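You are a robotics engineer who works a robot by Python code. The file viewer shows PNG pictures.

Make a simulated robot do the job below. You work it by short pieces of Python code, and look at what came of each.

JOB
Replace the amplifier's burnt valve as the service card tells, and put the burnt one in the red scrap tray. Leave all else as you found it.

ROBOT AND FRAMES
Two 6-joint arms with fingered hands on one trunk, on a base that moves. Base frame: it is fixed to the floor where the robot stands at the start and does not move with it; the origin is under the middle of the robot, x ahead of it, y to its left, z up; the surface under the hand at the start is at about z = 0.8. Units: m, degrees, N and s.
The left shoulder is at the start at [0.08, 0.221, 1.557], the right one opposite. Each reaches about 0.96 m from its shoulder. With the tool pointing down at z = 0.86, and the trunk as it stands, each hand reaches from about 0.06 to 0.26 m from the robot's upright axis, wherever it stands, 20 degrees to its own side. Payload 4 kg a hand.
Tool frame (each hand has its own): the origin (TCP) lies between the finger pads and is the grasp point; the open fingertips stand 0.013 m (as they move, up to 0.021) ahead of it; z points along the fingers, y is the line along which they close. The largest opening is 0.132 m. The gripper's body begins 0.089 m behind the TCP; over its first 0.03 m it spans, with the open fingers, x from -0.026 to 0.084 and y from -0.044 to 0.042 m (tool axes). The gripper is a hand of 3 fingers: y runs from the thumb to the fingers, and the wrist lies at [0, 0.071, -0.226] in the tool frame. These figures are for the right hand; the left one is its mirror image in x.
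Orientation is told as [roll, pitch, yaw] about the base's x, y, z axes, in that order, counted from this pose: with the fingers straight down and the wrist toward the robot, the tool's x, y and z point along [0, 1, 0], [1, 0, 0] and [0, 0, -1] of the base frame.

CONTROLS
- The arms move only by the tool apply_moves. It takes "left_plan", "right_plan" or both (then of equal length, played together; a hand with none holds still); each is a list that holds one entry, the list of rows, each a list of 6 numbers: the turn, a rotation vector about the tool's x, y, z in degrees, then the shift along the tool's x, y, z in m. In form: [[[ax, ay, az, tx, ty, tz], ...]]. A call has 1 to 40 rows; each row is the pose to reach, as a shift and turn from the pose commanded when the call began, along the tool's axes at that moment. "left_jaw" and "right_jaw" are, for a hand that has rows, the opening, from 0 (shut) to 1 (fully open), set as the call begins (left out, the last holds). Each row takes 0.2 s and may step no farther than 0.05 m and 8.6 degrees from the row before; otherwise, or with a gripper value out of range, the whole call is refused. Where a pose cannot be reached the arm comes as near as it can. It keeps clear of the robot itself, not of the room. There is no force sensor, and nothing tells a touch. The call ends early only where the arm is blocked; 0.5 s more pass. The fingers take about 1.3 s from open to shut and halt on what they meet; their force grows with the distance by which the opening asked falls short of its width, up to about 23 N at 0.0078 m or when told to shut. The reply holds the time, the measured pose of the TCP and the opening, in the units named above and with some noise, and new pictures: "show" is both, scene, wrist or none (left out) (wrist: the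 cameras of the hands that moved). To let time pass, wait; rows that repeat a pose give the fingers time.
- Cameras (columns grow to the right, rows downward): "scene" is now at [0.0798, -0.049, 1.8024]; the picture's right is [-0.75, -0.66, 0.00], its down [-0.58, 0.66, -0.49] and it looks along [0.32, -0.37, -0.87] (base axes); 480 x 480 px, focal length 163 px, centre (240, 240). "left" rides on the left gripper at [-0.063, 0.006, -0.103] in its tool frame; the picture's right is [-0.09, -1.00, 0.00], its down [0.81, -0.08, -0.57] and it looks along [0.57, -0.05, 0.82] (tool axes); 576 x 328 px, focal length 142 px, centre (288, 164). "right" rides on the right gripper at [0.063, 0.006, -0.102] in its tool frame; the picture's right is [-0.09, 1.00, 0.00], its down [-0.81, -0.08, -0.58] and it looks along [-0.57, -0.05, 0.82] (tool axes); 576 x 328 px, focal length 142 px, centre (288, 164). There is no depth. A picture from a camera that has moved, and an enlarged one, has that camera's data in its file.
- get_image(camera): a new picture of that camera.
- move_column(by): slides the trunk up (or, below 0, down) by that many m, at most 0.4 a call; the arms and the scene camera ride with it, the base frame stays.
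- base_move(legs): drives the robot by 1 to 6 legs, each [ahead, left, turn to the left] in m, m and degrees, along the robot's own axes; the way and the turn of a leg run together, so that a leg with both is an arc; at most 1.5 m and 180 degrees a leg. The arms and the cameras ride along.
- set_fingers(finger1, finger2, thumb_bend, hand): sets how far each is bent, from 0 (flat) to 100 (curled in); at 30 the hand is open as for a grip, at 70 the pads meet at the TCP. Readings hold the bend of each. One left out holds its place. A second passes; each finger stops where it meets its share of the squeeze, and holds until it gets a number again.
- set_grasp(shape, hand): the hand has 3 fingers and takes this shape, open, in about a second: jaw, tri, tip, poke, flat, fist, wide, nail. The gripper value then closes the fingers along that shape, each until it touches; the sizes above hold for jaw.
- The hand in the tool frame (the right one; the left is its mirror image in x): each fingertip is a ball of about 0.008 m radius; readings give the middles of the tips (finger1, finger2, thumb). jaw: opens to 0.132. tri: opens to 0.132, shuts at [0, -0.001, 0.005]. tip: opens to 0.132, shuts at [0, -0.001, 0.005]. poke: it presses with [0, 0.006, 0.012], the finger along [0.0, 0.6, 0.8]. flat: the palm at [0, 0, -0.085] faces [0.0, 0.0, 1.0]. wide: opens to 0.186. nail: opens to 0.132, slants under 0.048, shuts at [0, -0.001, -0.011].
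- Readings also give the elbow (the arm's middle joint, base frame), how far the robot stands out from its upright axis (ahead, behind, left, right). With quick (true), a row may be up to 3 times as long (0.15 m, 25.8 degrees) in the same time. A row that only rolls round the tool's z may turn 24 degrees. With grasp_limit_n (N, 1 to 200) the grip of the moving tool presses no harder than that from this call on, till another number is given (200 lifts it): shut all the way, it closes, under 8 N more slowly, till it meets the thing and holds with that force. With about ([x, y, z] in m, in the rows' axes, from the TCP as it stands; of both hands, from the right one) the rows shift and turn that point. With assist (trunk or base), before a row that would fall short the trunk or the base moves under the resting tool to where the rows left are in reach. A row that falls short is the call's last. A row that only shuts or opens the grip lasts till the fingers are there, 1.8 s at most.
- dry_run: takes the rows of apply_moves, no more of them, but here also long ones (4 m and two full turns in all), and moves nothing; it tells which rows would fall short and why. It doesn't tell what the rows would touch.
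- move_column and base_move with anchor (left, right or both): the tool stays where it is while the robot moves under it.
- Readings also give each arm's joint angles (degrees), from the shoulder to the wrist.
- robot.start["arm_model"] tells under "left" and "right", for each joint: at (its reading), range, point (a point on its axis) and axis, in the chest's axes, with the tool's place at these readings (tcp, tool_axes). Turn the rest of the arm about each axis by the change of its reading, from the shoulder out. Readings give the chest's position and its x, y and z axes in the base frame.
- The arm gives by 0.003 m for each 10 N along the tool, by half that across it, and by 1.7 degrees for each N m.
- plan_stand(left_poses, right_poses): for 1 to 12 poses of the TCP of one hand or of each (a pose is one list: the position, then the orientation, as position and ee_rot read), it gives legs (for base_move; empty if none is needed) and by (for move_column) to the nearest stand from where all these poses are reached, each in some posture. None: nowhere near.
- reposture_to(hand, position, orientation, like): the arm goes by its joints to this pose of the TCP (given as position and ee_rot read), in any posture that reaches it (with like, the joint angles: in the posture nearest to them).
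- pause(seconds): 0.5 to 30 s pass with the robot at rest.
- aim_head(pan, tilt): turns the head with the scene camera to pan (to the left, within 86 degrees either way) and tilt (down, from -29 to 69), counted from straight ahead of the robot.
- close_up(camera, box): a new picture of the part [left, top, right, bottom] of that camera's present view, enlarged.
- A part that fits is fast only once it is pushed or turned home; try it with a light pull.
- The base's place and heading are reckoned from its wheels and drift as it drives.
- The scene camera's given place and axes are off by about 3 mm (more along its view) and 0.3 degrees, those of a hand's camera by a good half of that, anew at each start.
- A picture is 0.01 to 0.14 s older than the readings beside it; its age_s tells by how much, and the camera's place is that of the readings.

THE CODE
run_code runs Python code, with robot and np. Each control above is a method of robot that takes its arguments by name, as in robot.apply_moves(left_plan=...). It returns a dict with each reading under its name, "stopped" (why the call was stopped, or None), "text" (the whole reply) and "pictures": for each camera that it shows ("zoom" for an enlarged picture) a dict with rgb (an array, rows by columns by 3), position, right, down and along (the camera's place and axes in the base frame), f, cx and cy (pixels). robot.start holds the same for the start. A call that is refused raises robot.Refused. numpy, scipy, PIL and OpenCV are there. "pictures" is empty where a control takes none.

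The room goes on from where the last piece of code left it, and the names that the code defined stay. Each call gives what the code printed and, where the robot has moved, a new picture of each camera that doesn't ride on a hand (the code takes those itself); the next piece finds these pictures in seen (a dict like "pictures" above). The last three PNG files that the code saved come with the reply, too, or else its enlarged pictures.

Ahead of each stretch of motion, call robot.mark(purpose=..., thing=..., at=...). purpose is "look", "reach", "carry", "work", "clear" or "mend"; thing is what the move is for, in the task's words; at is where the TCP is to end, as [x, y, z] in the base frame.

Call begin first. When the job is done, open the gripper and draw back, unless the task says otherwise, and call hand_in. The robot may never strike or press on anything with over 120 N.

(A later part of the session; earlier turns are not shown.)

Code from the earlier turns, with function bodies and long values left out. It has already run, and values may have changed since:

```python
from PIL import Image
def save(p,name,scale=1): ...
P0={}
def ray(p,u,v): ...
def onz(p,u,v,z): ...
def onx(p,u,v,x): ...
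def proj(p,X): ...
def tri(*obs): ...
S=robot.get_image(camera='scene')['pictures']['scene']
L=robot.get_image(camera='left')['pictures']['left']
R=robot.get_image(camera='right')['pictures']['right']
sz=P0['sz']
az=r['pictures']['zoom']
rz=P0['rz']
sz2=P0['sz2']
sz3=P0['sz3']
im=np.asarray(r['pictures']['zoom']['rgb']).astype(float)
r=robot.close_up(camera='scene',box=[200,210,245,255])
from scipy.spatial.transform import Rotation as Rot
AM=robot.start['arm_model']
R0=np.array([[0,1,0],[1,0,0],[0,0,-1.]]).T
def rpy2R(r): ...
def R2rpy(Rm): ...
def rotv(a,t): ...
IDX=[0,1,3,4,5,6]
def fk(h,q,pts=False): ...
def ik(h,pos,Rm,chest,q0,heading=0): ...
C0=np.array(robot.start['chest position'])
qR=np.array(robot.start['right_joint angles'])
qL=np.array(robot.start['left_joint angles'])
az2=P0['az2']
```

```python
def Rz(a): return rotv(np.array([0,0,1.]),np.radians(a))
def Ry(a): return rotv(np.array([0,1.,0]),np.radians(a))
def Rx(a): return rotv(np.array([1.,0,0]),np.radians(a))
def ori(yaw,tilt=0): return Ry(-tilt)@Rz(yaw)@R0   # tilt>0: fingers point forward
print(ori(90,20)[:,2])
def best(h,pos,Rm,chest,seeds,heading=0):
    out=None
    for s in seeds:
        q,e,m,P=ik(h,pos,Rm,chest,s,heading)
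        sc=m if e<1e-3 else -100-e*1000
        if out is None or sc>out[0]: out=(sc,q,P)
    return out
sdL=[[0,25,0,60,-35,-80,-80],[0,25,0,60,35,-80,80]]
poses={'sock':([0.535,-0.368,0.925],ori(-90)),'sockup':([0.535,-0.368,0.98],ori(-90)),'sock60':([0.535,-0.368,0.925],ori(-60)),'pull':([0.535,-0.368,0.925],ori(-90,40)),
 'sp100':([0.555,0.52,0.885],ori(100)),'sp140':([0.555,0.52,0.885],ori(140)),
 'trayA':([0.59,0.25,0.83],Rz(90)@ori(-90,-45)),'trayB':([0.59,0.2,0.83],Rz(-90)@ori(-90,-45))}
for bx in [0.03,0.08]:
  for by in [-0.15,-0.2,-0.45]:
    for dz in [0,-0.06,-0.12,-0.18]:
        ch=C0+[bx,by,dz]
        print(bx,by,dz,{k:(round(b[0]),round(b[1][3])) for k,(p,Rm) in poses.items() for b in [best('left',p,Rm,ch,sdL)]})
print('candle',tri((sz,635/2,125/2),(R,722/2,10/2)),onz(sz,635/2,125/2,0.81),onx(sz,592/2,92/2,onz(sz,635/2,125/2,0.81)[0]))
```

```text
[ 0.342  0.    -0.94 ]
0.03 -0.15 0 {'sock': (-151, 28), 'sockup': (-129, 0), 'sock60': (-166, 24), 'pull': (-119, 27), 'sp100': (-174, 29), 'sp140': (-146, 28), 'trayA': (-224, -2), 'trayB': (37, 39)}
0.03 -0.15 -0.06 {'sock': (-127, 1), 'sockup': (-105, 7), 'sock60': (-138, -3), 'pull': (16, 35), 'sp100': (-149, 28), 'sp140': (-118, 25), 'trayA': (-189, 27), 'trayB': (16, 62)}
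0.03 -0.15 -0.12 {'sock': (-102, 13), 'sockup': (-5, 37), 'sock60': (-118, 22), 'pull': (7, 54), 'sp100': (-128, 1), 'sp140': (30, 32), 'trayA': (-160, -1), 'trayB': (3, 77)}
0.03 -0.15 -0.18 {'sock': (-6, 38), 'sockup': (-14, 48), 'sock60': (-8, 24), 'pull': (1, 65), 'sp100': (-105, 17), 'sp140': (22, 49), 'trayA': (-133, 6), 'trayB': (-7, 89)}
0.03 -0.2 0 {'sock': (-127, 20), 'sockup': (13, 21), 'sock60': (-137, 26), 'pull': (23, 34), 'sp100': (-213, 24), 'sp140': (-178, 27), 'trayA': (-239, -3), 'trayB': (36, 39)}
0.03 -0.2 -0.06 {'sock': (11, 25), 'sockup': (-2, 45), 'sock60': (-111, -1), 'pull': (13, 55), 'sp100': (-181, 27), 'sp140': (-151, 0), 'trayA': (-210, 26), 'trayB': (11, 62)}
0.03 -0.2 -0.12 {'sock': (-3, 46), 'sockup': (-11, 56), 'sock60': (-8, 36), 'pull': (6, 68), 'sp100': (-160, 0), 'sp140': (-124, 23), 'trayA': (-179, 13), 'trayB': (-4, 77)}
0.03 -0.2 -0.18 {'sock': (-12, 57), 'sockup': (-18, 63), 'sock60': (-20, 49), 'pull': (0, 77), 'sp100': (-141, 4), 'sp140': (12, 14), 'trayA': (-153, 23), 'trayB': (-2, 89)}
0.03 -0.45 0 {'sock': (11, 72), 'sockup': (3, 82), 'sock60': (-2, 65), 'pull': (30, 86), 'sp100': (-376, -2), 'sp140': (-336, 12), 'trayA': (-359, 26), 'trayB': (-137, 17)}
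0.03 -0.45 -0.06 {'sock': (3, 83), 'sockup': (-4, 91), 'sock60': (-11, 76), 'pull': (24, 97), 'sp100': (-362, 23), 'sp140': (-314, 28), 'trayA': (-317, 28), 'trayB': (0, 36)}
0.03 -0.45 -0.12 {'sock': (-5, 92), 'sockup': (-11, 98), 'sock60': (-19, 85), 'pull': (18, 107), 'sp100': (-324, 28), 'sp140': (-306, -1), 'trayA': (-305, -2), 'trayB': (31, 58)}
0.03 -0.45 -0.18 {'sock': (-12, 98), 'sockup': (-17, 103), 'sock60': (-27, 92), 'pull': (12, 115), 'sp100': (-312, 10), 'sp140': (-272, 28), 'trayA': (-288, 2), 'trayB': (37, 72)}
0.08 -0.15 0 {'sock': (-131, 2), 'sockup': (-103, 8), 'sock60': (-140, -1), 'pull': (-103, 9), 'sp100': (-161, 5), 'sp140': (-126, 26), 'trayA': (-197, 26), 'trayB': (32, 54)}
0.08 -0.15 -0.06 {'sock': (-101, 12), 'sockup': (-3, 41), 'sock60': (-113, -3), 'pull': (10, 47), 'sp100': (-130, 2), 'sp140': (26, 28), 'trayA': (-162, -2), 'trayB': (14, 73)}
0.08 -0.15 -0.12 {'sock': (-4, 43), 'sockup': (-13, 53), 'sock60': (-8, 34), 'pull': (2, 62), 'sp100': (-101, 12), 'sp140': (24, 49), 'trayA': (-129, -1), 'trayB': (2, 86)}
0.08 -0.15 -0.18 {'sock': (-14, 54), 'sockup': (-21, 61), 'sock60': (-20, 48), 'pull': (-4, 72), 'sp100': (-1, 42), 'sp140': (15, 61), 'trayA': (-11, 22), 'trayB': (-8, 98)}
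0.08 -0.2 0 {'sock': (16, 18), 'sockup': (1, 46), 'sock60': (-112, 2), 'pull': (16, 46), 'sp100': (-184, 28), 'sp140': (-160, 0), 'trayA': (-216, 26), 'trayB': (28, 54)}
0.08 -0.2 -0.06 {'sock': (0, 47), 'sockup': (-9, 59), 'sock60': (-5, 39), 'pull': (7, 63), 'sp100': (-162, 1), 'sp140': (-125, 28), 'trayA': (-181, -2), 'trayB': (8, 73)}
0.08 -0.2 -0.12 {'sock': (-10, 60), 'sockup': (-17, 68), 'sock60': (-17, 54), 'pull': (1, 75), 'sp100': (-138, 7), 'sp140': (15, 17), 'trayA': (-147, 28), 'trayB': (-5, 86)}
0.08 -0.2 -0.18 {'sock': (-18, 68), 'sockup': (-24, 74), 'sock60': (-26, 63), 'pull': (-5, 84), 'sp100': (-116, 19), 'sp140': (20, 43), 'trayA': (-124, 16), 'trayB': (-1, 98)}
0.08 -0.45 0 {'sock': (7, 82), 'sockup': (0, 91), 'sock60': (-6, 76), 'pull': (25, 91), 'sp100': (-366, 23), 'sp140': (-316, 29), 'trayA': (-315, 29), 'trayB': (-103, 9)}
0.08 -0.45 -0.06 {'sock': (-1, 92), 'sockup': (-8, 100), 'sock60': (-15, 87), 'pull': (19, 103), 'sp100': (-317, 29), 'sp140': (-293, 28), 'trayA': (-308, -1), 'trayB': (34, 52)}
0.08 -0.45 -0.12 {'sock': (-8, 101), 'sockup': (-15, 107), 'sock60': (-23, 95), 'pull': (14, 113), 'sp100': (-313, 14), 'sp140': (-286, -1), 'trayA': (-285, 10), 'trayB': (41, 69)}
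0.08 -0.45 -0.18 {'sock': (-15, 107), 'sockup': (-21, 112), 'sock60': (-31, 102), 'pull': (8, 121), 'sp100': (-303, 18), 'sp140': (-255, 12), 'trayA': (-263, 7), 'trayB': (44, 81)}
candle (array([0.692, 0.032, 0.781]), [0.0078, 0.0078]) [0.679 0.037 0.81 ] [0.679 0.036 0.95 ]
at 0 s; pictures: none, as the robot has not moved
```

```python
import cv2
def topview(p,z,x0,x1,y0,y1,res):
    xs=np.arange(x1,x0,-res);ys=np.arange(y1,y0,-res)
    X,Y=np.meshgrid(xs,ys,indexing='ij');D=np.stack([X,Y,np.full_like(X,z)],-1)-np.array(p['position'])
    a=D@np.array(p['along']);u=p['cx']+p['f']*(D@np.array(p['right']))/a;v=p['cy']+p['f']*(D@np.array(p['down']))/a
    u[a<=0]=-10
    return cv2.remap(np.asarray(p['rgb']).astype(np.uint8),(u-0.5).astype(np.float32),(v-0.5).astype(np.float32),cv2.INTER_CUBIC)
def grid(im,x0,x1,y0,y1,res,step):
    im=im.copy()
    for x in np.arange(np.ceil(x0/step)*step,x1,step):
        r=int(round((x1-x)/res));cv2.line(im,(0,r),(im.shape[1],r),(0,255,255),1);cv2.putText(im,'%.2f'%x,(2,r-2),0,0.45,(255,255,0),1)
    for y in np.arange(np.ceil(y0/step)*step,y1,step):
        c=int(round((y1-y)/res));cv2.line(im,(c,0),(c,im.shape[0]),(0,255,255),1);cv2.putText(im,'%.2f'%y,(c+2,12),0,0.45,(255,255,0),1)
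    return im
z=robot.close_up(camera='scene',box=[170,140,310,280])['pictures']['zoom'];P0['cl']=z
a=(0.35,0.95,-1.15,-0.1,0.001)
Image.fromarray(grid(topview(z,0.805,*a),*a,0.1)).save('z1.png')
z=robot.close_up(camera='scene',box=[100,225,210,335])['pictures']['zoom'];P0['tr']=z
a=(0.35,0.95,-0.25,0.4,0.001)
Image.fromarray(grid(topview(z,0.805,*a),*a,0.1)).save('z2.png')
Image.fromarray(grid(topview(L,0.805,*a),*a,0.1)).save('z3.png')
```

```text
at 0 s; pictures: z1.png, z2.png, z3.png
```

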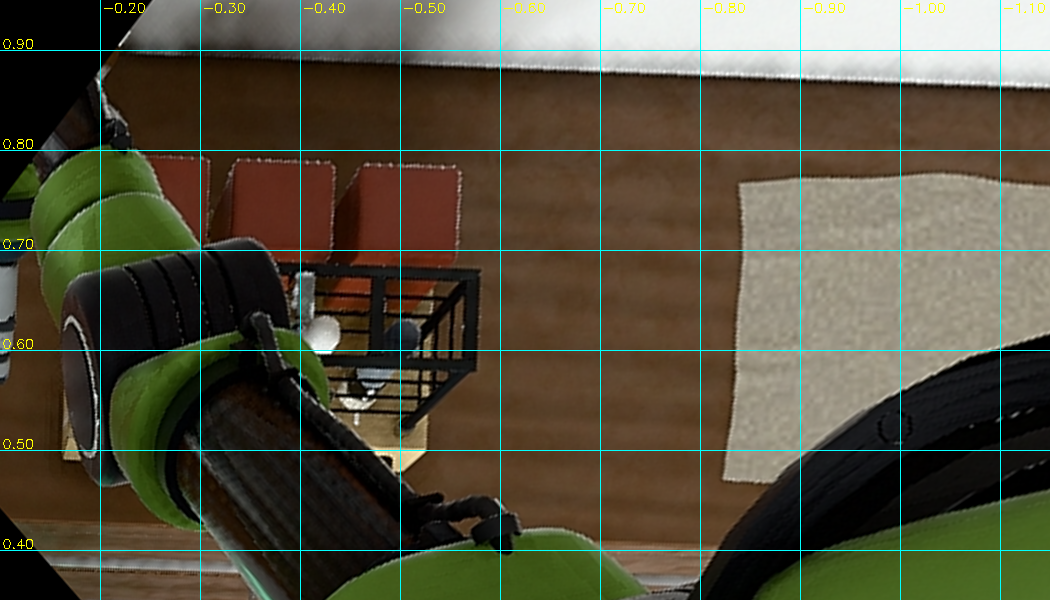

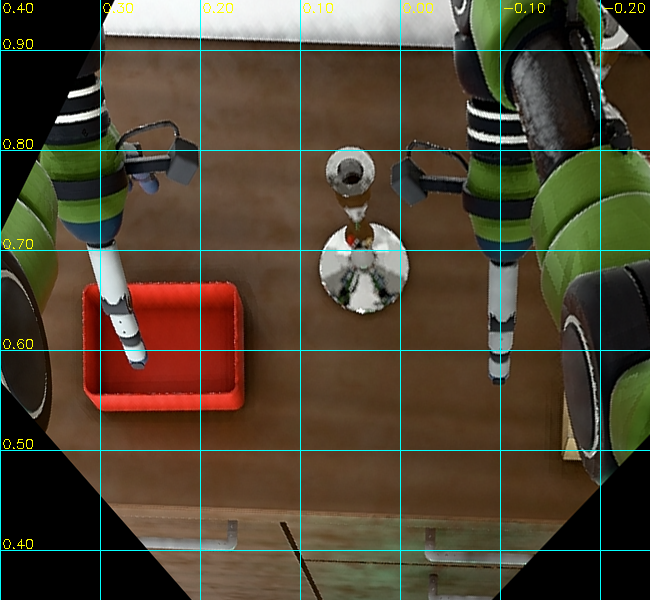

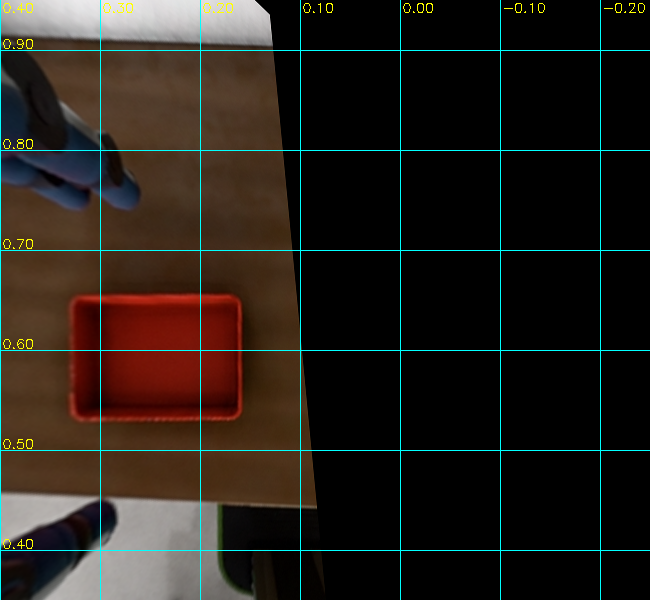

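```python
sdR=[[0,25,0,60,-35,-80,-80]]
def show(h,name,p,Rm,ch,seeds):
    b=best(h,p,Rm,ch,seeds); print('  ',name,round(b[0]),b[1].round(0),'elbow',b[2][2],'wrist',b[2][4])
for b in [(0,0,0),(0,0,-0.08),(0,0,-0.12),(0.02,-0.28,-0.1),(0.02,-0.28,-0.05)]:
    ch=C0+b;print(b)
    show('right','cage',[0.537,-0.337,0.975],ori(90,20),ch,sdR)
    show('right','cageup',[0.537,-0.337,1.1],ori(90,20),ch,sdR)
    show('right','park',[0.47,-0.7+b[1]*0.3,1.08],Rz(-20)@ori(90,20),ch,sdR)
    if b[1]==0:
        show('left','pull',[0.535,-0.368,0.915],ori(90,50),ch,sdL[1:])
        show('left','lay',[0.59,0.25,0.83],Rz(90)@ori(90,-40),ch,sdL[1:])
        show('left','lay2',[0.59,0.2,0.83],Rz(-90)@ori(90,-40),ch,sdL[1:])
        for y in [60,80,110]:show('left','spare%d'%y,[0.555,0.52,0.88],ori(y),ch,sdL[1:])
    else:
        for y in [-135,-120,-90]:show('left','ins%d'%y,[0.535,-0.368,0.95],ori(y),ch,sdL[:1])
print(onz(sz,935/2,270/2,0.25))
```

```text
(0, 0, 0)
   cage 39 [  7.  -0.   0.  97. -39. -76. -87.] elbow [ 0.118 -0.224  1.182] wrist [ 0.46  -0.266  1.187]
   cageup 23 [   7.    4.    0.  114.  -37.  -92. -100.] elbow [ 0.142 -0.227  1.186] wrist [ 0.46  -0.266  1.312]
   park 42 [  49.   22.    0.   85.  -27.  -73. -111.] elbow [ 0.199 -0.354  1.225] wrist [ 0.422 -0.607  1.292]
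   pull -149 [ -61.   45.    0.   10. -125.   -9.  251.] elbow [ 0.218 -0.02   1.304] wrist [ 0.352 -0.256  1.092]
   lay -108 [ 21.  39.   0.   3.  83. -43. 108.] elbow [0.294 0.306 1.259] wrist [0.514 0.392 1.009]
   lay2 -190 [ -16.   35.    0.   26.  -17. -109.   33.] elbow [0.353 0.144 1.311] wrist [0.589 0.077 1.069]
   spare60 -149 [ 35.  45.   0.  18.  15. -99.  22.] elbow [0.345 0.409 1.367] wrist [0.554 0.555 1.136]
   spare80 -140 [ 37.  49.   0.   9.  25. -89.  35.] elbow [0.299 0.387 1.299] wrist [0.538 0.567 1.13 ]
   spare110 -118 [ 39.  44.   0.  16.  38. -78.  57.] elbow [0.329 0.423 1.359] wrist [0.519 0.576 1.117]
(0, 0, -0.08)
   cage 29 [  7.   2.   0. 109. -37. -86. -95.] elbow [ 0.128 -0.226  1.104] wrist [ 0.46  -0.266  1.187]
   cageup 12 [   7.   10.    0.  122.  -38. -103. -108.] elbow [ 0.18  -0.232  1.114] wrist [ 0.46  -0.266  1.312]
   park 32 [  49.   26.    0.   93.  -26.  -83. -117.] elbow [ 0.212 -0.369  1.158] wrist [ 0.422 -0.607  1.292]
   pull -102 [-61.  49.   0.  12. -84. -12. 209.] elbow [ 0.227 -0.049  1.26 ] wrist [ 0.362 -0.295  1.061]
   lay 25 [ 22.  18.   0.  56.  57. -56. 147.] elbow [0.223 0.278 1.134] wrist [0.519 0.395 1.003]
   lay2 -142 [ -16.   39.    0.   27.  -18. -115.   31.] elbow [0.369 0.139 1.25 ] wrist [0.624 0.066 1.032]
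   spare60 -106 [  35.   50.    0.   18.   16. -105.   24.] elbow [0.353 0.414 1.303] wrist [0.585 0.578 1.109]
   spare80 12 [  37.   46.    0.   27.   27. -103.   42.] elbow [0.316 0.4   1.244] wrist [0.567 0.59  1.106]
   spare110 20 [ 39.  35.   0.  46.  38. -95.  70.] elbow [0.272 0.377 1.193] wrist [0.531 0.586 1.106]
(0, 0, -0.12)
   cage 24 [  7.   3.   0. 113. -37. -91. -99.] elbow [ 0.14  -0.227  1.065] wrist [ 0.46  -0.266  1.187]
   cageup 7 [   7.   14.    0.  124.  -40. -108. -113.] elbow [ 0.205 -0.235  1.082] wrist [ 0.46  -0.266  1.312]
   park 27 [  49.   29.    0.   96.  -26.  -88. -119.] elbow [ 0.222 -0.38   1.127] wrist [ 0.422 -0.607  1.292]
   pull 14 [-62.  39.   0.  39. -34. -22. 158.] elbow [ 0.206 -0.01   1.169] wrist [ 0.362 -0.297  1.06 ]
   lay 17 [ 22.  16.   0.  66.  53. -60. 155.] elbow [0.209 0.272 1.087] wrist [0.519 0.395 1.003]
   lay2 -122 [ -16.   55.    0.   -2.  -17. -104.   35.] elbow [0.368 0.139 1.21 ] wrist [0.642 0.06  1.017]
   spare60 -1 [  35.   45.    0.   35.   17. -116.   27.] elbow [0.32  0.391 1.202] wrist [0.59  0.581 1.106]
   spare80 2 [  37.   41.    0.   43.   28. -113.   47.] elbow [0.299 0.387 1.179] wrist [0.567 0.59  1.106]
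   spare110 13 [  39.   33.    0.   56.   38. -102.   75.] elbow [0.265 0.371 1.145] wrist [0.531 0.586 1.106]
(0.02, -0.28, -0.1)
   cage 2 [ -33.    9.    0.  103.  -48. -113.  -69.] elbow [ 0.182 -0.447  1.093] wrist [ 0.46  -0.266  1.187]
   cageup -10 [ -33.   17.    0.  114.  -57. -125.  -87.] elbow [ 0.225 -0.419  1.111] wrist [ 0.46  -0.266  1.312]
   park 14 [  31.    9.    0.  123.  -37. -101. -111.] elbow [ 0.181 -0.548  1.092] wrist [ 0.422 -0.691  1.292]
   ins-135 16 [ -43.   24.    0.   80.  -40.  -99. -101.] elbow [ 0.236 -0.185  1.13 ] wrist [ 0.485 -0.418  1.176]
   ins-120 7 [ -43.   27.    0.   75.  -41. -108.  -88.] elbow [ 0.249 -0.196  1.14 ] wrist [ 0.5   -0.429  1.176]
   ins-90 -7 [ -41.   33.    0.   66.  -35. -122.  -62.] elbow [ 0.276 -0.212  1.162] wrist [ 0.535 -0.439  1.176]
(0.02, -0.28, -0.05)
   cage 7 [ -33.    8.    0.   96.  -46. -108.  -63.] elbow [ 0.174 -0.452  1.141] wrist [ 0.46  -0.266  1.187]
   cageup -6 [ -33.   13.    0.  111.  -52. -121.  -79.] elbow [ 0.205 -0.432  1.152] wrist [ 0.46  -0.266  1.312]
   park 21 [  31.    4.    0.  119.  -36.  -94. -106.] elbow [ 0.158 -0.534  1.136] wrist [ 0.422 -0.691  1.292]
   ins-135 22 [-43.  23.   0.  73. -40. -93. -95.] elbow [ 0.234 -0.183  1.178] wrist [ 0.485 -0.418  1.176]
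   ins-120 14 [ -43.   26.    0.   67.  -40. -101.  -83.] elbow [ 0.248 -0.195  1.189] wrist [ 0.5   -0.429  1.176]
   ins-90 0 [ -41.   33.    0.   57.  -32. -115.  -56.] elbow [ 0.278 -0.214  1.214] wrist [ 0.535 -0.439  1.176]
[ 0.24  -0.155  0.25 ]
at 0 s; pictures: none, as the robot has not moved
```

```python
from scipy.interpolate import PchipInterpolator, CubicSpline
from scipy.spatial.transform import RotationSpline, Slerp
ST=dict(robot.start)
def upd(r):
    global ST
    ST=r
    print('t',r['time'],'stopped',r['stopped'],'base',r['robot x, y, heading'],'chest',r['chest position'])
    for h in ['left','right']:
        print(' ',h,r[h+'_position'],r[h+'_ee_rot'],'gap',r[h+'_finger_gap'],'q',r[h+'_joint angles'])
    return r
def cur(h): return np.array(ST[h+'_position']),rpy2R(ST[h+'_ee_rot'])
def dense(wps,n=400):
    P=np.array([w[0] for w in wps],float);Rs=Rot.from_matrix(np.array([w[1] for w in wps]))
    d=[max(np.linalg.norm(P[i+1]-P[i])/0.04,np.degrees((Rs[i].inv()*Rs[i+1]).magnitude())/8,1e-3) for i in range(len(P)-1)]
    t=np.r_[0,np.cumsum(d)];tt=np.linspace(0,t[-1],n)
    pp=PchipInterpolator(t,P)(tt)
    rv=(Rs[0].inv()*Rs).as_rotvec()
    rr=Slerp(t,Rs)(tt)
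    # light smoothing of the turn
    qn=rr.as_quat()
    for i in range(1,n):
        if qn[i]@qn[i-1]<0: qn[i]*=-1
    return pp,Rot.from_quat(qn)
def cost(pp,rr,v,w):
    dp=np.linalg.norm(np.diff(pp,axis=0),axis=1)/v;dr=np.degrees((rr[:-1].inv()*rr[1:]).magnitude())/w
    return np.r_[0,np.cumsum(np.maximum(np.maximum(dp,dr),1e-9))]
def path(wps,v=0.04,w=8.0,n=None,ease=(True,True)):
    pp,rr=dense(wps);s=cost(pp,rr,v,w)
    def prof(n):
        sp=np.ones(n)
        if ease[0] and n>3: sp[0]=0.45;sp[1]=0.85
        if ease[1] and n>3: sp[-1]=min(sp[-1],0.3);sp[-2]=min(sp[-2],0.6);sp[-3]=min(sp[-3],0.9)
        return sp
    if n is None:
        n=1
        while prof(n).sum()<s[-1]: n+=1
    u=np.cumsum(prof(n));u=u/u[-1]*s[-1]
    u=np.clip(u,0,s[-1])
    P=np.array([np.interp(u,s,pp[:,k]) for k in range(3)]).T
    Rr=Slerp(s,rr)(u).as_matrix()
    return list(zip(P,Rr))
def rows(base,poses):
    p0,Rb=base
    return [[float(x) for x in np.r_[np.degrees(Rot.from_matrix(Rb.T@Rm).as_rotvec()),Rb.T@(np.array(p)-p0)]] for p,Rm in poses]
def cabclear(X):
    # distance of a point from the wall cabinets (incl. handles)
    xf=0.615+0.03*X[1]
    d1=np.hypot(max(xf-X[0],0),max(1.28-X[2],0))
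    d2=np.sqrt(max(xf-0.04-X[0],0)**2+max(1.31-X[2],0)**2+max(abs(X[1]+0.225)-0.04,0)**2)
    return min(d1,d2)
def check(h,poses,chest=None,q=None,every=1,heading=None):
    chest=ST['chest position'] if chest is None else chest
    q=np.array(ST[h+'_joint angles'] if q is None else q,float)
    heading=ST['robot x, y, heading'][2] if heading is None else heading
    for i,(p,Rm) in enumerate(poses):
        q,e,m,P=ik(h,p,Rm,chest,q,heading)
        if i%every==0 or i==len(poses)-1: print(i,np.round(p,3),q.round(0),'err %.3f'%e,'marg',round(m),'wrist',P[4],'cab %.3f'%(cabclear(P[4])-0.06))
    return q
for b in [(0.02,-0.2,-0.1),(0.02,-0.2,-0.05),(0.02,-0.2,0),(0,-0.24,-0.05)]:
    ch=C0+b;print(b)
    for t in [20,25]:show('right','cageup',[0.537,-0.337,1.1],ori(90,t),ch,sdR)
    for y in [-135,-120]:show('left','ins%d'%y,[0.535,-0.368,0.92],ori(y),ch,sdL[:1])
pr=path([cur('right'),([0.555,-0.13,1.0],ori(40,16)),([0.535,-0.25,1.035],ori(75,23)),([0.53,-0.337,1.035],ori(88.5,25))])
pl=path([cur('left'),([0.56,0.16,0.99],ori(35,22)),([0.5,0.03,1.06],ori(80,45))])
n=max(len(pr),len(pl));print(len(pr),len(pl))
check('right',pr);check('left',pl)
```

```text
(0.02, -0.2, -0.1)
   cageup -6 [ -23.   13.    0.  121.  -54. -121.  -94.] elbow [ 0.21  -0.373  1.1  ] wrist [ 0.46  -0.266  1.312]
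   cageup -2 [ -24.   10.    0.  124.  -54. -117.  -90.] elbow [ 0.193 -0.378  1.094] wrist [ 0.442 -0.266  1.304]
   ins-135 21 [-49.  34.   0.  59. -40. -94. -89.] elbow [ 0.259 -0.16   1.168] wrist [ 0.485 -0.418  1.146]
   ins-120 14 [ -48.   38.    0.   52.  -38. -101.  -75.] elbow [ 0.273 -0.173  1.186] wrist [ 0.5   -0.429  1.146]
(0.02, -0.2, -0.05)
   cageup -1 [ -23.    8.    0.  118.  -50. -116.  -87.] elbow [ 0.185 -0.384  1.142] wrist [ 0.46  -0.266  1.312]
   cageup 3 [ -24.    5.    0.  120.  -51. -112.  -82.] elbow [ 0.167 -0.39   1.138] wrist [ 0.442 -0.266  1.304]
   ins-135 28 [-49.  36.   0.  47. -40. -87. -83.] elbow [ 0.265 -0.166  1.225] wrist [ 0.485 -0.418  1.146]
   ins-120 22 [-49.  41.   0.  38. -37. -93. -69.] elbow [ 0.282 -0.184  1.249] wrist [ 0.5   -0.429  1.146]
(0.02, -0.2, 0)
   cageup 5 [ -23.    5.    0.  113.  -48. -110.  -80.] elbow [ 0.165 -0.392  1.187] wrist [ 0.46  -0.266  1.312]
   cageup 8 [ -24.    2.    0.  115.  -49. -107.  -76.] elbow [ 0.148 -0.399  1.184] wrist [ 0.442 -0.266  1.304]
   ins-135 25 [-49.  42.   0.  27. -41. -76. -73.] elbow [ 0.284 -0.189  1.305] wrist [ 0.485 -0.418  1.146]
   ins-120 -109 [-48.  56.   0.  -1. -39. -73. -54.] elbow [ 0.302 -0.207  1.336] wrist [ 0.494 -0.423  1.151]
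(0, -0.24, -0.05)
   cageup -2 [ -27.   13.    0.  111.  -51. -117.  -83.] elbow [ 0.189 -0.405  1.151] wrist [ 0.46  -0.266  1.312]
   cageup 1 [ -28.   10.    0.  113.  -52. -114.  -79.] elbow [ 0.173 -0.411  1.145] wrist [ 0.442 -0.266  1.304]
   ins-135 29 [-45.  32.   0.  53. -40. -86. -87.] elbow [ 0.245 -0.18   1.21 ] wrist [ 0.485 -0.418  1.146]
   ins-120 22 [-44.  36.   0.  46. -38. -93. -74.] elbow [ 0.261 -0.196  1.229] wrist [ 0.5   -0.429  1.146]
14 14
0 [ 0.582 -0.092  0.948] [ -13.   37.    0.   41.    7. -117.   11.] err 0.000 marg -2 wrist [ 0.648 -0.086  1.175] cab 0.045
1 [ 0.577 -0.094  0.958] [ -15.   33.    0.   51.    2. -120.    6.] err 0.000 marg -5 wrist [ 0.632 -0.079  1.188] cab 0.032
2 [ 0.571 -0.1    0.969] [ -16.   28.    0.   60.   -4. -123.   -1.] err 0.000 marg -8 wrist [ 0.612 -0.074  1.201] cab 0.019
3 [ 0.566 -0.108  0.98 ] [ -16.   24.    0.   69.  -10. -124.  -10.] err 0.000 marg -9 wrist [ 0.591 -0.073  1.212] cab 0.011
4 [ 0.561 -0.118  0.99 ] [ -17.   20.    0.   76.  -16. -123.  -18.] err 0.000 marg -8 wrist [ 0.57  -0.077  1.222] cab 0.012
5 [ 0.556 -0.129  0.999] [ -16.   17.    0.   83.  -22. -121.  -27.] err 0.000 marg -6 wrist [ 0.547 -0.083  1.231] cab 0.022
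6 [ 0.551 -0.144  1.009] [ -16.   14.    0.   88.  -27. -119.  -36.] err 0.000 marg -4 wrist [ 0.529 -0.091  1.238] cab 0.033
7 [ 0.546 -0.168  1.019] [ -15.   10.    0.   94.  -33. -116.  -46.] err 0.000 marg -1 wrist [ 0.511 -0.108  1.245] cab 0.046
8 [ 0.541 -0.197  1.028] [ -12.    7.    0.   99.  -37. -111.  -56.] err 0.000 marg 4 wrist [ 0.493 -0.133  1.25 ] cab 0.052
9 [ 0.537 -0.23   1.034] [  -9.    4.    0.  104.  -39. -104.  -65.] err 0.000 marg 11 wrist [ 0.474 -0.162  1.252] cab 0.054
10 [ 0.534 -0.266  1.035] [ -4.   0.   0. 107. -40. -95. -74.] err 0.000 marg 20 wrist [ 0.458 -0.196  1.248] cab 0.068
11 [ 0.532 -0.301  1.035] [  1.  -2.   0. 108. -39. -88. -81.] err 0.000 marg 27 wrist [ 0.446 -0.231  1.244] cab 0.079
12 [ 0.53  -0.325  1.035] [  5.  -2.   0. 109. -38. -82. -86.] err 0.000 marg 33 wrist [ 0.439 -0.254  1.241] cab 0.085
13 [ 0.53  -0.337  1.035] [  7.  -3.   0. 109. -37. -80. -89.] err 0.000 marg 35 wrist [ 0.436 -0.266  1.24 ] cab 0.088
0 [0.598 0.219 0.944] [   0.   37.    0.   41.    2. -116.    3.] err 0.000 marg -1 wrist [0.662 0.224 1.172] cab 0.048
1 [0.592 0.211 0.952] [   1.   31.    0.   53.    7. -119.    8.] err 0.000 marg -4 wrist [0.641 0.226 1.182] cab 0.038
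2 [0.585 0.201 0.961] [   1.   25.    0.   64.   12. -119.   16.] err 0.000 marg -4 wrist [0.616 0.225 1.194] cab 0.027
3 [0.577 0.189 0.97 ] [   0.   20.    0.   74.   17. -118.   23.] err 0.000 marg -3 wrist [0.589 0.221 1.204] cab 0.023
4 [0.569 0.176 0.979] [  -1.   15.    0.   82.   21. -115.   31.] err 0.000 marg 0 wrist [0.562 0.213 1.212] cab 0.030
5 [0.561 0.162 0.988] [  -2.   11.    0.   89.   23. -111.   39.] err 0.000 marg 4 wrist [0.534 0.203 1.22 ] cab 0.046
6 [0.553 0.147 0.998] [  -3.    7.    0.   95.   27. -107.   45.] err 0.000 marg 8 wrist [0.507 0.197 1.225] cab 0.066
7 [0.544 0.131 1.008] [  -4.    3.    0.  100.   31. -101.   50.] err 0.000 marg 14 wrist [0.481 0.19  1.228] cab 0.089
8 [0.536 0.112 1.019] [ -6.  -1.   0. 105.  33. -94.  56.] err 0.000 marg 21 wrist [0.453 0.179 1.23 ] cab 0.115
9 [0.527 0.093 1.029] [ -9.  -4.   0. 109.  34. -86.  62.] err 0.000 marg 29 wrist [0.425 0.163 1.231] cab 0.141
10 [0.517 0.071 1.04 ] [-14.  -8.   0. 113.  33. -77.  68.] err 0.000 marg 34 wrist [0.398 0.144 1.231] cab 0.167
11 [0.509 0.051 1.05 ] [-18. -11.   0. 115.  31. -68.  75.] err 0.000 marg 32 wrist [0.373 0.123 1.23 ] cab 0.191
12 [0.503 0.037 1.057] [-22. -12.   0. 116.  29. -62.  81.] err 0.000 marg 31 wrist [0.357 0.108 1.229] cab 0.206
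13 [0.5  0.03 1.06] [-24. -13.   0. 117.  27. -59.  84.] err 0.000 marg 30 wrist [0.349 0.1   1.228] cab 0.214
at 0 s; pictures: none, as the robot has not moved
```

```python
wr=[cur('right'),([0.565,-0.093,0.958],ori(8,19)),([0.545,-0.12,1.01],ori(45,28)),([0.535,-0.24,1.035],ori(78,27)),([0.53,-0.337,1.035],ori(88.5,25))]
wl=[cur('left'),([0.585,0.21,0.955],ori(8,16)),([0.56,0.15,1.0],ori(42,30)),([0.535,0.04,1.07],ori(80,45))]
n=max(len(path(wr)),len(path(wl)));pr=path(wr,n=n);pl=path(wl,n=n)
check('right',pr,every=2);check('left',pl,every=2)
d=robot.dry_run(right_plan=[rows(cur('right'),pr)],left_plan=[rows(cur('left'),pl)]);print(d['text'])
```

```text
0 [ 0.581 -0.092  0.945] [ -13.   35.    0.   45.    8. -116.   13.] err 0.000 marg -1 wrist [ 0.639 -0.089  1.174] cab 0.046
2 [ 0.567 -0.093  0.956] [ -16.   20.    0.   71.    2. -115.   10.] err 0.000 marg 0 wrist [ 0.57  -0.083  1.192] cab 0.038
4 [ 0.557 -0.098  0.975] [ -19.   15.    0.   82.   -9. -116.   -2.] err 0.000 marg -1 wrist [ 0.533 -0.07   1.208] cab 0.047
6 [ 0.549 -0.11   0.999] [ -20.   11.    0.   91.  -21. -116.  -17.] err 0.000 marg -1 wrist [ 0.502 -0.066  1.226] cab 0.064
8 [ 0.543 -0.133  1.017] [ -20.    6.    0.   98.  -31. -112.  -34.] err 0.000 marg 3 wrist [ 0.476 -0.078  1.237] cab 0.083
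10 [ 0.538 -0.193  1.031] [ -14.    2.    0.  104.  -39. -104.  -55.] err 0.000 marg 11 wrist [ 0.458 -0.128  1.244] cab 0.083
12 [ 0.533 -0.266  1.035] [ -4.  -2.   0. 108. -41. -90. -74.] err 0.000 marg 25 wrist [ 0.443 -0.196  1.242] cab 0.084
14 [ 0.531 -0.325  1.035] [  5.  -3.   0. 109. -38. -82. -86.] err 0.000 marg 33 wrist [ 0.437 -0.255  1.24 ] cab 0.088
15 [ 0.53  -0.337  1.035] [  7.  -3.   0. 109. -37. -80. -89.] err 0.000 marg 35 wrist [ 0.436 -0.266  1.24 ] cab 0.088
0 [0.598 0.221 0.943] [   0.   36.    0.   43.    1. -116.    1.] err 0.000 marg -1 wrist [0.658 0.223 1.171] cab 0.049
2 [0.587 0.212 0.953] [   0.   22.    0.   68.    5. -116.    7.] err 0.000 marg -1 wrist [0.601 0.221 1.189] cab 0.034
4 [0.577 0.197 0.967] [   0.   15.    0.   80.   13. -113.   19.] err 0.000 marg 2 wrist [0.562 0.222 1.201] cab 0.039
6 [0.568 0.174 0.983] [  -1.   10.    0.   89.   21. -108.   32.] err 0.000 marg 7 wrist [0.526 0.214 1.213] cab 0.057
8 [0.559 0.147 1.002] [  -3.    4.    0.   98.   27. -100.   45.] err 0.000 marg 15 wrist [0.489 0.196 1.222] cab 0.084
10 [0.55  0.115 1.023] [ -6.  -1.   0. 105.  32. -90.  56.] err 0.000 marg 25 wrist [0.452 0.179 1.229] cab 0.116
12 [0.542 0.078 1.047] [-12.  -5.   0. 111.  33. -77.  67.] err 0.000 marg 36 wrist [0.416 0.148 1.234] cab 0.149
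14 [0.536 0.047 1.066] [-19.  -8.   0. 114.  30. -65.  78.] err 0.000 marg 33 wrist [0.389 0.117 1.237] cab 0.173
15 [0.535 0.04  1.07 ] [-20.  -8.   0. 114.  29. -63.  81.] err 0.000 marg 33 wrist [0.384 0.11  1.238] cab 0.178
left hand would fall short: row 1, 2, 3, 4, 5, 6, 7, 8, 9, 10, 11, 12, 13, 14, 15, 16 (row 1: joint 5 at its end (1 is at the shoulder); short by 0.004 m and 3.0 degrees; another posture of the arm reaches the last pose; with assist the robot looks for a place from which the rows are in reach)
right hand would fall short: row 1, 2, 3, 4, 5, 6, 7, 8, 9, 10, 11, 12, 13, 14, 15, 16 (row 1: joint 5 at its end (1 is at the shoulder); short by 0.005 m and 3.0 degrees; another posture of the arm reaches the last pose; with assist the robot looks for a place from which the rows are in reach)
left fingertips at the last pose, as now bent (base frame): [[0.554, 0.109, 1.086], [0.538, 0.113, 1.07], [0.527, -0.036, 1.06]]
right fingertips at the last pose, as now bent (base frame): [[0.521, -0.264, 1.027], [0.543, -0.264, 1.037], [0.528, -0.413, 1.031]]
at 0 s; pictures: scene
```

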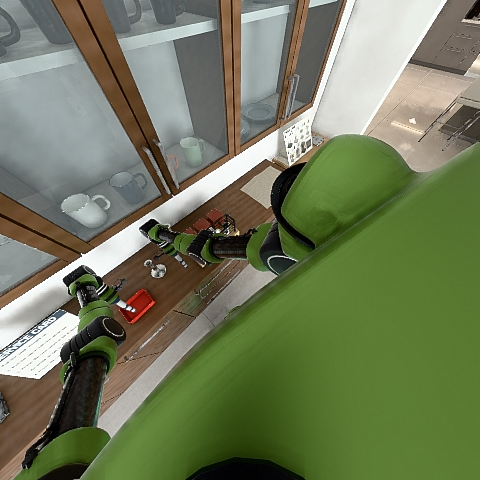

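```python
def fkw(h,q,chest=None,heading=None):
    chest=np.array(ST['chest position'] if chest is None else chest);heading=ST['robot x, y, heading'][2] if heading is None else heading
    p,Rm=fk(h,q);return Rz(heading)@p+chest,Rz(heading)@Rm
def jwps(h,qs,m=6):
    qs=np.array(qs,float);d=np.r_[0,np.cumsum(np.abs(np.diff(qs,axis=0)).max(1))]
    f=PchipInterpolator(d,qs);return [fkw(h,f(t)) for t in np.linspace(0,d[-1],m*(len(qs)-1)+1)]
def qat(h,p,Rm,q0=None,chest=None):
    return ik(h,p,Rm,ST['chest position'] if chest is None else chest,ST[h+'_joint angles'] if q0 is None else q0,ST['robot x, y, heading'][2])[0]
gR=([0.53,-0.337,1.035],ori(88.5,25));gL=([0.535,0.04,1.07],ori(80,45))
wr=jwps('right',[qR,[-17,20,0,70,-8,-106,-3],[-17,6,0,98,-32,-100,-45],qat('right',*gR)]);wr[0]=cur('right');wr[-1]=gR
wl=jwps('left',[qL,[-1,18,0,73,10,-103,15],qat('left',*gL)]);wl[0]=cur('left');wl[-1]=gL
n=max(len(path(wr)),len(path(wl)));pr=path(wr,n=n);pl=path(wl,n=n)
check('right',pr,every=1);check('left',pl,every=2)
d=robot.dry_run(right_plan=[rows(cur('right'),pr)],left_plan=[rows(cur('left'),pl)]);print(d['text'])
```

```text
0 [ 0.586 -0.091  0.941] [ -13.   37.    0.   41.    7. -114.   12.] err 0.000 marg 1 wrist [ 0.645 -0.088  1.17 ] cab 0.050
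1 [ 0.589 -0.09   0.937] [ -14.   32.    0.   49.    4. -113.   10.] err 0.000 marg 2 wrist [ 0.626 -0.082  1.171] cab 0.049
2 [ 0.593 -0.087  0.936] [ -16.   28.    0.   56.    0. -110.    6.] err 0.000 marg 5 wrist [ 0.605 -0.075  1.172] cab 0.049
3 [ 0.596 -0.088  0.939] [ -17.   24.    0.   63.   -4. -108.    2.] err 0.000 marg 7 wrist [ 0.584 -0.072  1.175] cab 0.049
4 [ 0.599 -0.093  0.948] [ -17.   20.    0.   70.   -8. -106.   -3.] err 0.000 marg 9 wrist [ 0.565 -0.074  1.181] cab 0.050
5 [ 0.601 -0.102  0.962] [ -17.   17.    0.   76.  -13. -105.   -9.] err 0.000 marg 10 wrist [ 0.548 -0.079  1.191] cab 0.050
6 [ 0.601 -0.112  0.978] [ -17.   14.    0.   82.  -18. -104.  -16.] err 0.000 marg 11 wrist [ 0.533 -0.083  1.202] cab 0.051
7 [ 0.598 -0.121  0.994] [ -17.   12.    0.   87.  -22. -103.  -23.] err 0.000 marg 12 wrist [ 0.518 -0.088  1.214] cab 0.055
8 [ 0.593 -0.13   1.008] [ -17.   10.    0.   91.  -27. -102.  -31.] err 0.000 marg 13 wrist [ 0.504 -0.092  1.224] cab 0.062
9 [ 0.584 -0.136  1.019] [ -17.    8.    0.   95.  -30. -101.  -39.] err 0.000 marg 14 wrist [ 0.491 -0.096  1.232] cab 0.071
10 [ 0.573 -0.141  1.024] [ -17.    6.    0.   99.  -32. -100.  -47.] err 0.000 marg 15 wrist [ 0.477 -0.101  1.236] cab 0.081
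11 [ 0.564 -0.158  1.028] [-15.   3.   0. 102. -34. -97. -56.] err 0.000 marg 18 wrist [ 0.466 -0.119  1.24 ] cab 0.083
12 [ 0.558 -0.195  1.033] [-10.   1.   0. 105. -36. -93. -65.] err 0.000 marg 22 wrist [ 0.46  -0.151  1.243] cab 0.074
13 [ 0.553 -0.233  1.036] [ -6.  -0.   0. 107. -36. -90. -72.] err 0.000 marg 25 wrist [ 0.454 -0.183  1.244] cab 0.073
14 [ 0.547 -0.271  1.037] [ -1.  -1.   0. 108. -37. -86. -78.] err 0.000 marg 29 wrist [ 0.449 -0.213  1.244] cab 0.077
15 [ 0.54  -0.304  1.037] [  3.  -2.   0. 108. -37. -83. -84.] err 0.000 marg 32 wrist [ 0.443 -0.24   1.243] cab 0.082
16 [ 0.533 -0.326  1.036] [  6.  -2.   0. 109. -37. -81. -87.] err 0.000 marg 34 wrist [ 0.439 -0.258  1.241] cab 0.086
17 [ 0.53  -0.337  1.035] [  7.  -3.   0. 109. -37. -80. -89.] err 0.000 marg 35 wrist [ 0.436 -0.266  1.24 ] cab 0.088
0 [0.604 0.218 0.94 ] [   0.   38.    0.   39.    1. -114.    1.] err 0.000 marg 1 wrist [0.664 0.221 1.169] cab 0.051
2 [0.613 0.206 0.938] [  -0.   28.    0.   56.    5. -110.    6.] err 0.000 marg 5 wrist [0.628 0.217 1.174] cab 0.046
4 [0.617 0.196 0.946] [  -1.   20.    0.   70.    9. -105.   13.] err 0.000 marg 10 wrist [0.587 0.213 1.18 ] cab 0.046
6 [0.616 0.183 0.964] [ -2.  13.   0.  81.  13. -98.  22.] err 0.000 marg 17 wrist [0.547 0.204 1.189] cab 0.058
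8 [0.609 0.16  0.988] [ -5.   7.   0.  91.  17. -91.  33.] err 0.000 marg 24 wrist [0.507 0.185 1.2  ] cab 0.079
10 [0.596 0.132 1.014] [ -8.   2.   0.  99.  21. -84.  45.] err 0.000 marg 31 wrist [0.471 0.164 1.212] cab 0.104
12 [0.577 0.101 1.038] [-12.  -2.   0. 106.  24. -76.  57.] err 0.000 marg 39 wrist [0.437 0.143 1.223] cab 0.131
14 [0.556 0.069 1.057] [-16.  -6.   0. 111.  27. -69.  70.] err 0.000 marg 36 wrist [0.407 0.124 1.232] cab 0.157
16 [0.539 0.045 1.068] [-19.  -8.   0. 114.  29. -64.  79.] err 0.000 marg 33 wrist [0.388 0.112 1.238] cab 0.174
17 [0.535 0.04  1.07 ] [-20.  -8.   0. 114.  29. -63.  81.] err 0.000 marg 33 wrist [0.384 0.11  1.238] cab 0.178
every row is in reach
left fingertips at the last pose, as now bent (base frame): [[0.554, 0.109, 1.086], [0.538, 0.113, 1.07], [0.527, -0.036, 1.06]]
right fingertips at the last pose, as now bent (base frame): [[0.521, -0.264, 1.027], [0.543, -0.264, 1.037], [0.528, -0.413, 1.031]]
at 0 s; pictures: scene
```

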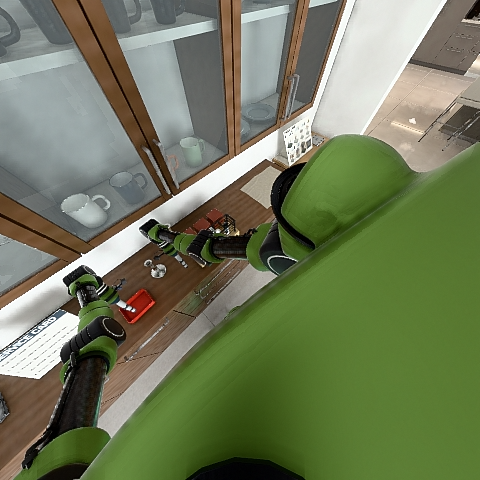

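```python
gR=([0.53,-0.335,1.065],ori(88.5,25))
wr=jwps('right',[qR,[-17,20,0,70,-8,-106,-3],[-17,7,0,101,-33,-103,-48],qat('right',*gR)]);wr[0]=cur('right');wr[-1]=gR
n=max(len(path(wr)),len(path(wl)));pr=path(wr,n=n);pl=path(wl,n=n)
check('right',pr,every=3)
CMD={'left':cur('left'),'right':cur('right')}
def go(right=None,left=None,rj=None,lj=None,**kw):
    a={}
    if right is not None: a['right_plan']=[rows(CMD['right'],right)]
    if left is not None: a['left_plan']=[rows(CMD['left'],left)]
    if rj is not None:a['right_jaw']=rj
    if lj is not None:a['left_jaw']=lj
    r=robot.apply_moves(**a,**kw);upd(r)
    for h,ps in [('right',right),('left',left)]:
        if ps is not None:
            CMD[h]=(np.array(ps[-1][0],float),np.array(ps[-1][1]))
            p,Rm=cur(h);print('  ',h,'off mm',((p-CMD[h][0])*1000).round(1),'deg',np.degrees(Rot.from_matrix(Rm@CMD[h][1].T).as_rotvec()).round(2))
    if r['stopped']: print(r['text'])
    return r
robot.mark(purpose='reach',thing='cage',at=[0.53,-0.335,1.065])
r=go(right=pr,left=pl,rj=0.36,lj=0.42)
def pic(c,name=None,scale=2):
    p=robot.get_image(camera=c)['pictures'][c]
    if name: save(p,name,scale)
    return p
def zoom(c,box,name=None,scale=2,gamma=1):
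    p=robot.close_up(camera=c,box=[int(round(b)) for b in box])['pictures']['zoom']
    if name:
        im=(255*(np.asarray(p['rgb'])/255.)**gamma).astype(np.uint8)
        Image.fromarray(im).resize((int(im.shape[1]*scale),int(im.shape[0]*scale)),Image.BICUBIC).save(name)
    return p
R1=pic('right','z1.png');L1=pic('left','z2.png')
card=zoom('scene',[0,290,130,420],'z3.png')
```

```text
0 [ 0.586 -0.091  0.94 ] [ -13.   37.    0.   41.    7. -114.   12.] err 0.000 marg 1 wrist [ 0.645 -0.088  1.169] cab 0.051
3 [ 0.596 -0.088  0.937] [ -17.   24.    0.   63.   -4. -108.    2.] err 0.000 marg 7 wrist [ 0.583 -0.072  1.172] cab 0.052
6 [ 0.605 -0.111  0.987] [ -17.   15.    0.   82.  -18. -105.  -16.] err 0.000 marg 10 wrist [ 0.536 -0.083  1.211] cab 0.043
9 [ 0.59  -0.136  1.041] [ -17.    9.    0.   98.  -31. -104.  -40.] err 0.000 marg 11 wrist [ 0.495 -0.095  1.254] cab 0.060
12 [ 0.559 -0.193  1.06 ] [-11.   3.   0. 108. -36. -97. -68.] err 0.000 marg 18 wrist [ 0.462 -0.149  1.271] cab 0.061
15 [ 0.54  -0.302  1.066] [  3.  -1.   0. 112. -37. -87. -87.] err 0.000 marg 28 wrist [ 0.444 -0.238  1.273] cab 0.070
17 [ 0.53  -0.335  1.065] [  7.  -2.   0. 113. -37. -84. -92.] err 0.000 marg 31 wrist [ 0.436 -0.264  1.27 ] cab 0.077
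t 4.8 stopped None base [-0.0014, -0.0002, -0.2] chest [0.0018, -0.0001, 1.5576]
  left [0.5325, 0.0378, 1.0724] [-44.7, -7.3, 82.8] gap 0.0544 q [-20.7, -8.5, 0.0, 115.0, 28.6, -63.0, 81.3]
  right [0.5286, -0.3358, 1.0643] [-24.9, -0.7, 88.9] gap 0.0476 q [7.2, -2.2, 0.0, 113.9, -36.9, -84.2, -92.1]
   right off mm [-1.4 -0.8 -0.7] deg [0.07 0.09 0.26]
   left off mm [-2.5 -2.2  2.4] deg [ 0.23 -0.17 -0.11]
at 5 s; pictures: scene, z1.png, z2.png, z3.png
```

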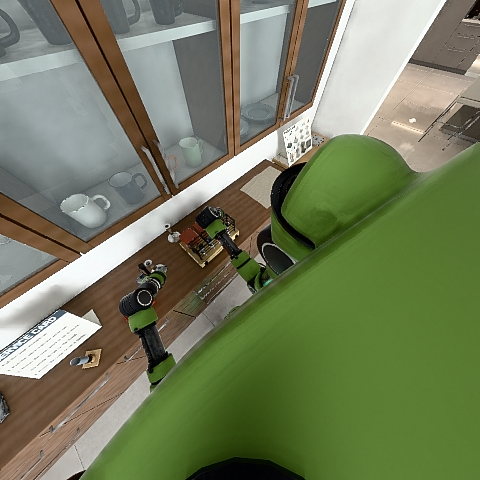

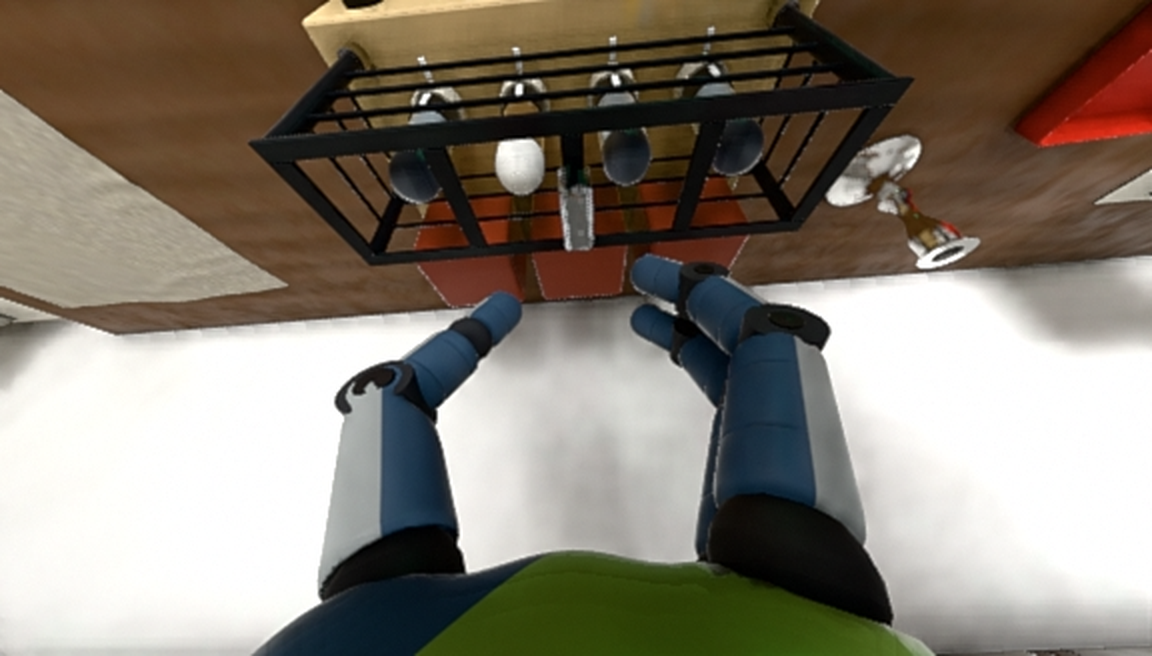

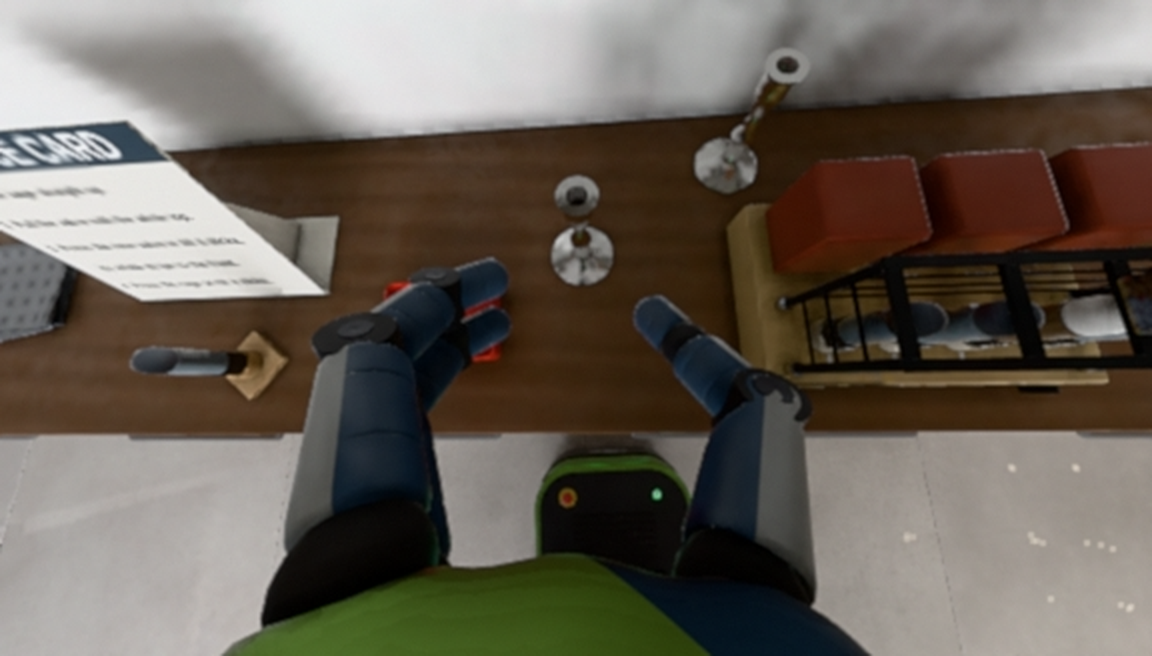

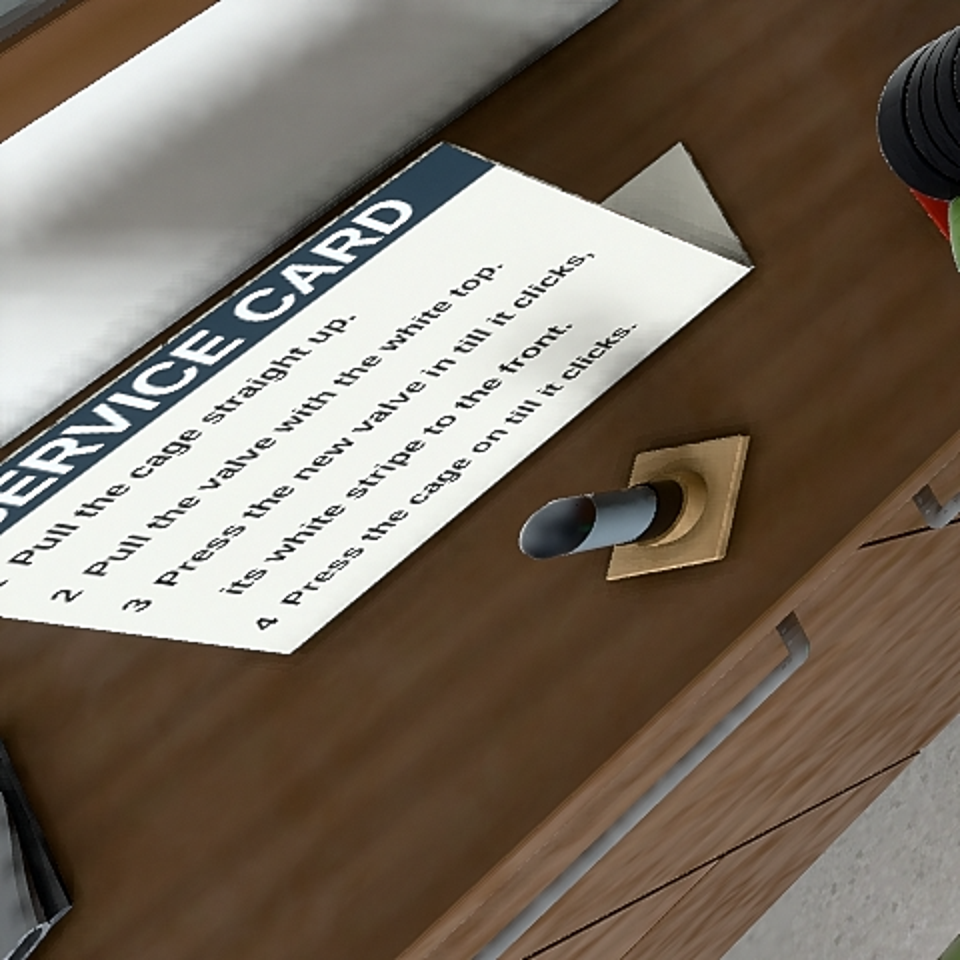

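```python
Rt=zoom('right',[235,65,340,135],'z1.png',2,0.8)
Ra=zoom('right',[115,0,465,160],'z2.png',2.5,0.7)
Sa=zoom('scene',[170,200,250,280],'z3.png',2,0.8)
```

```text
at 5 s; pictures: z1.png, z2.png, z3.png
```

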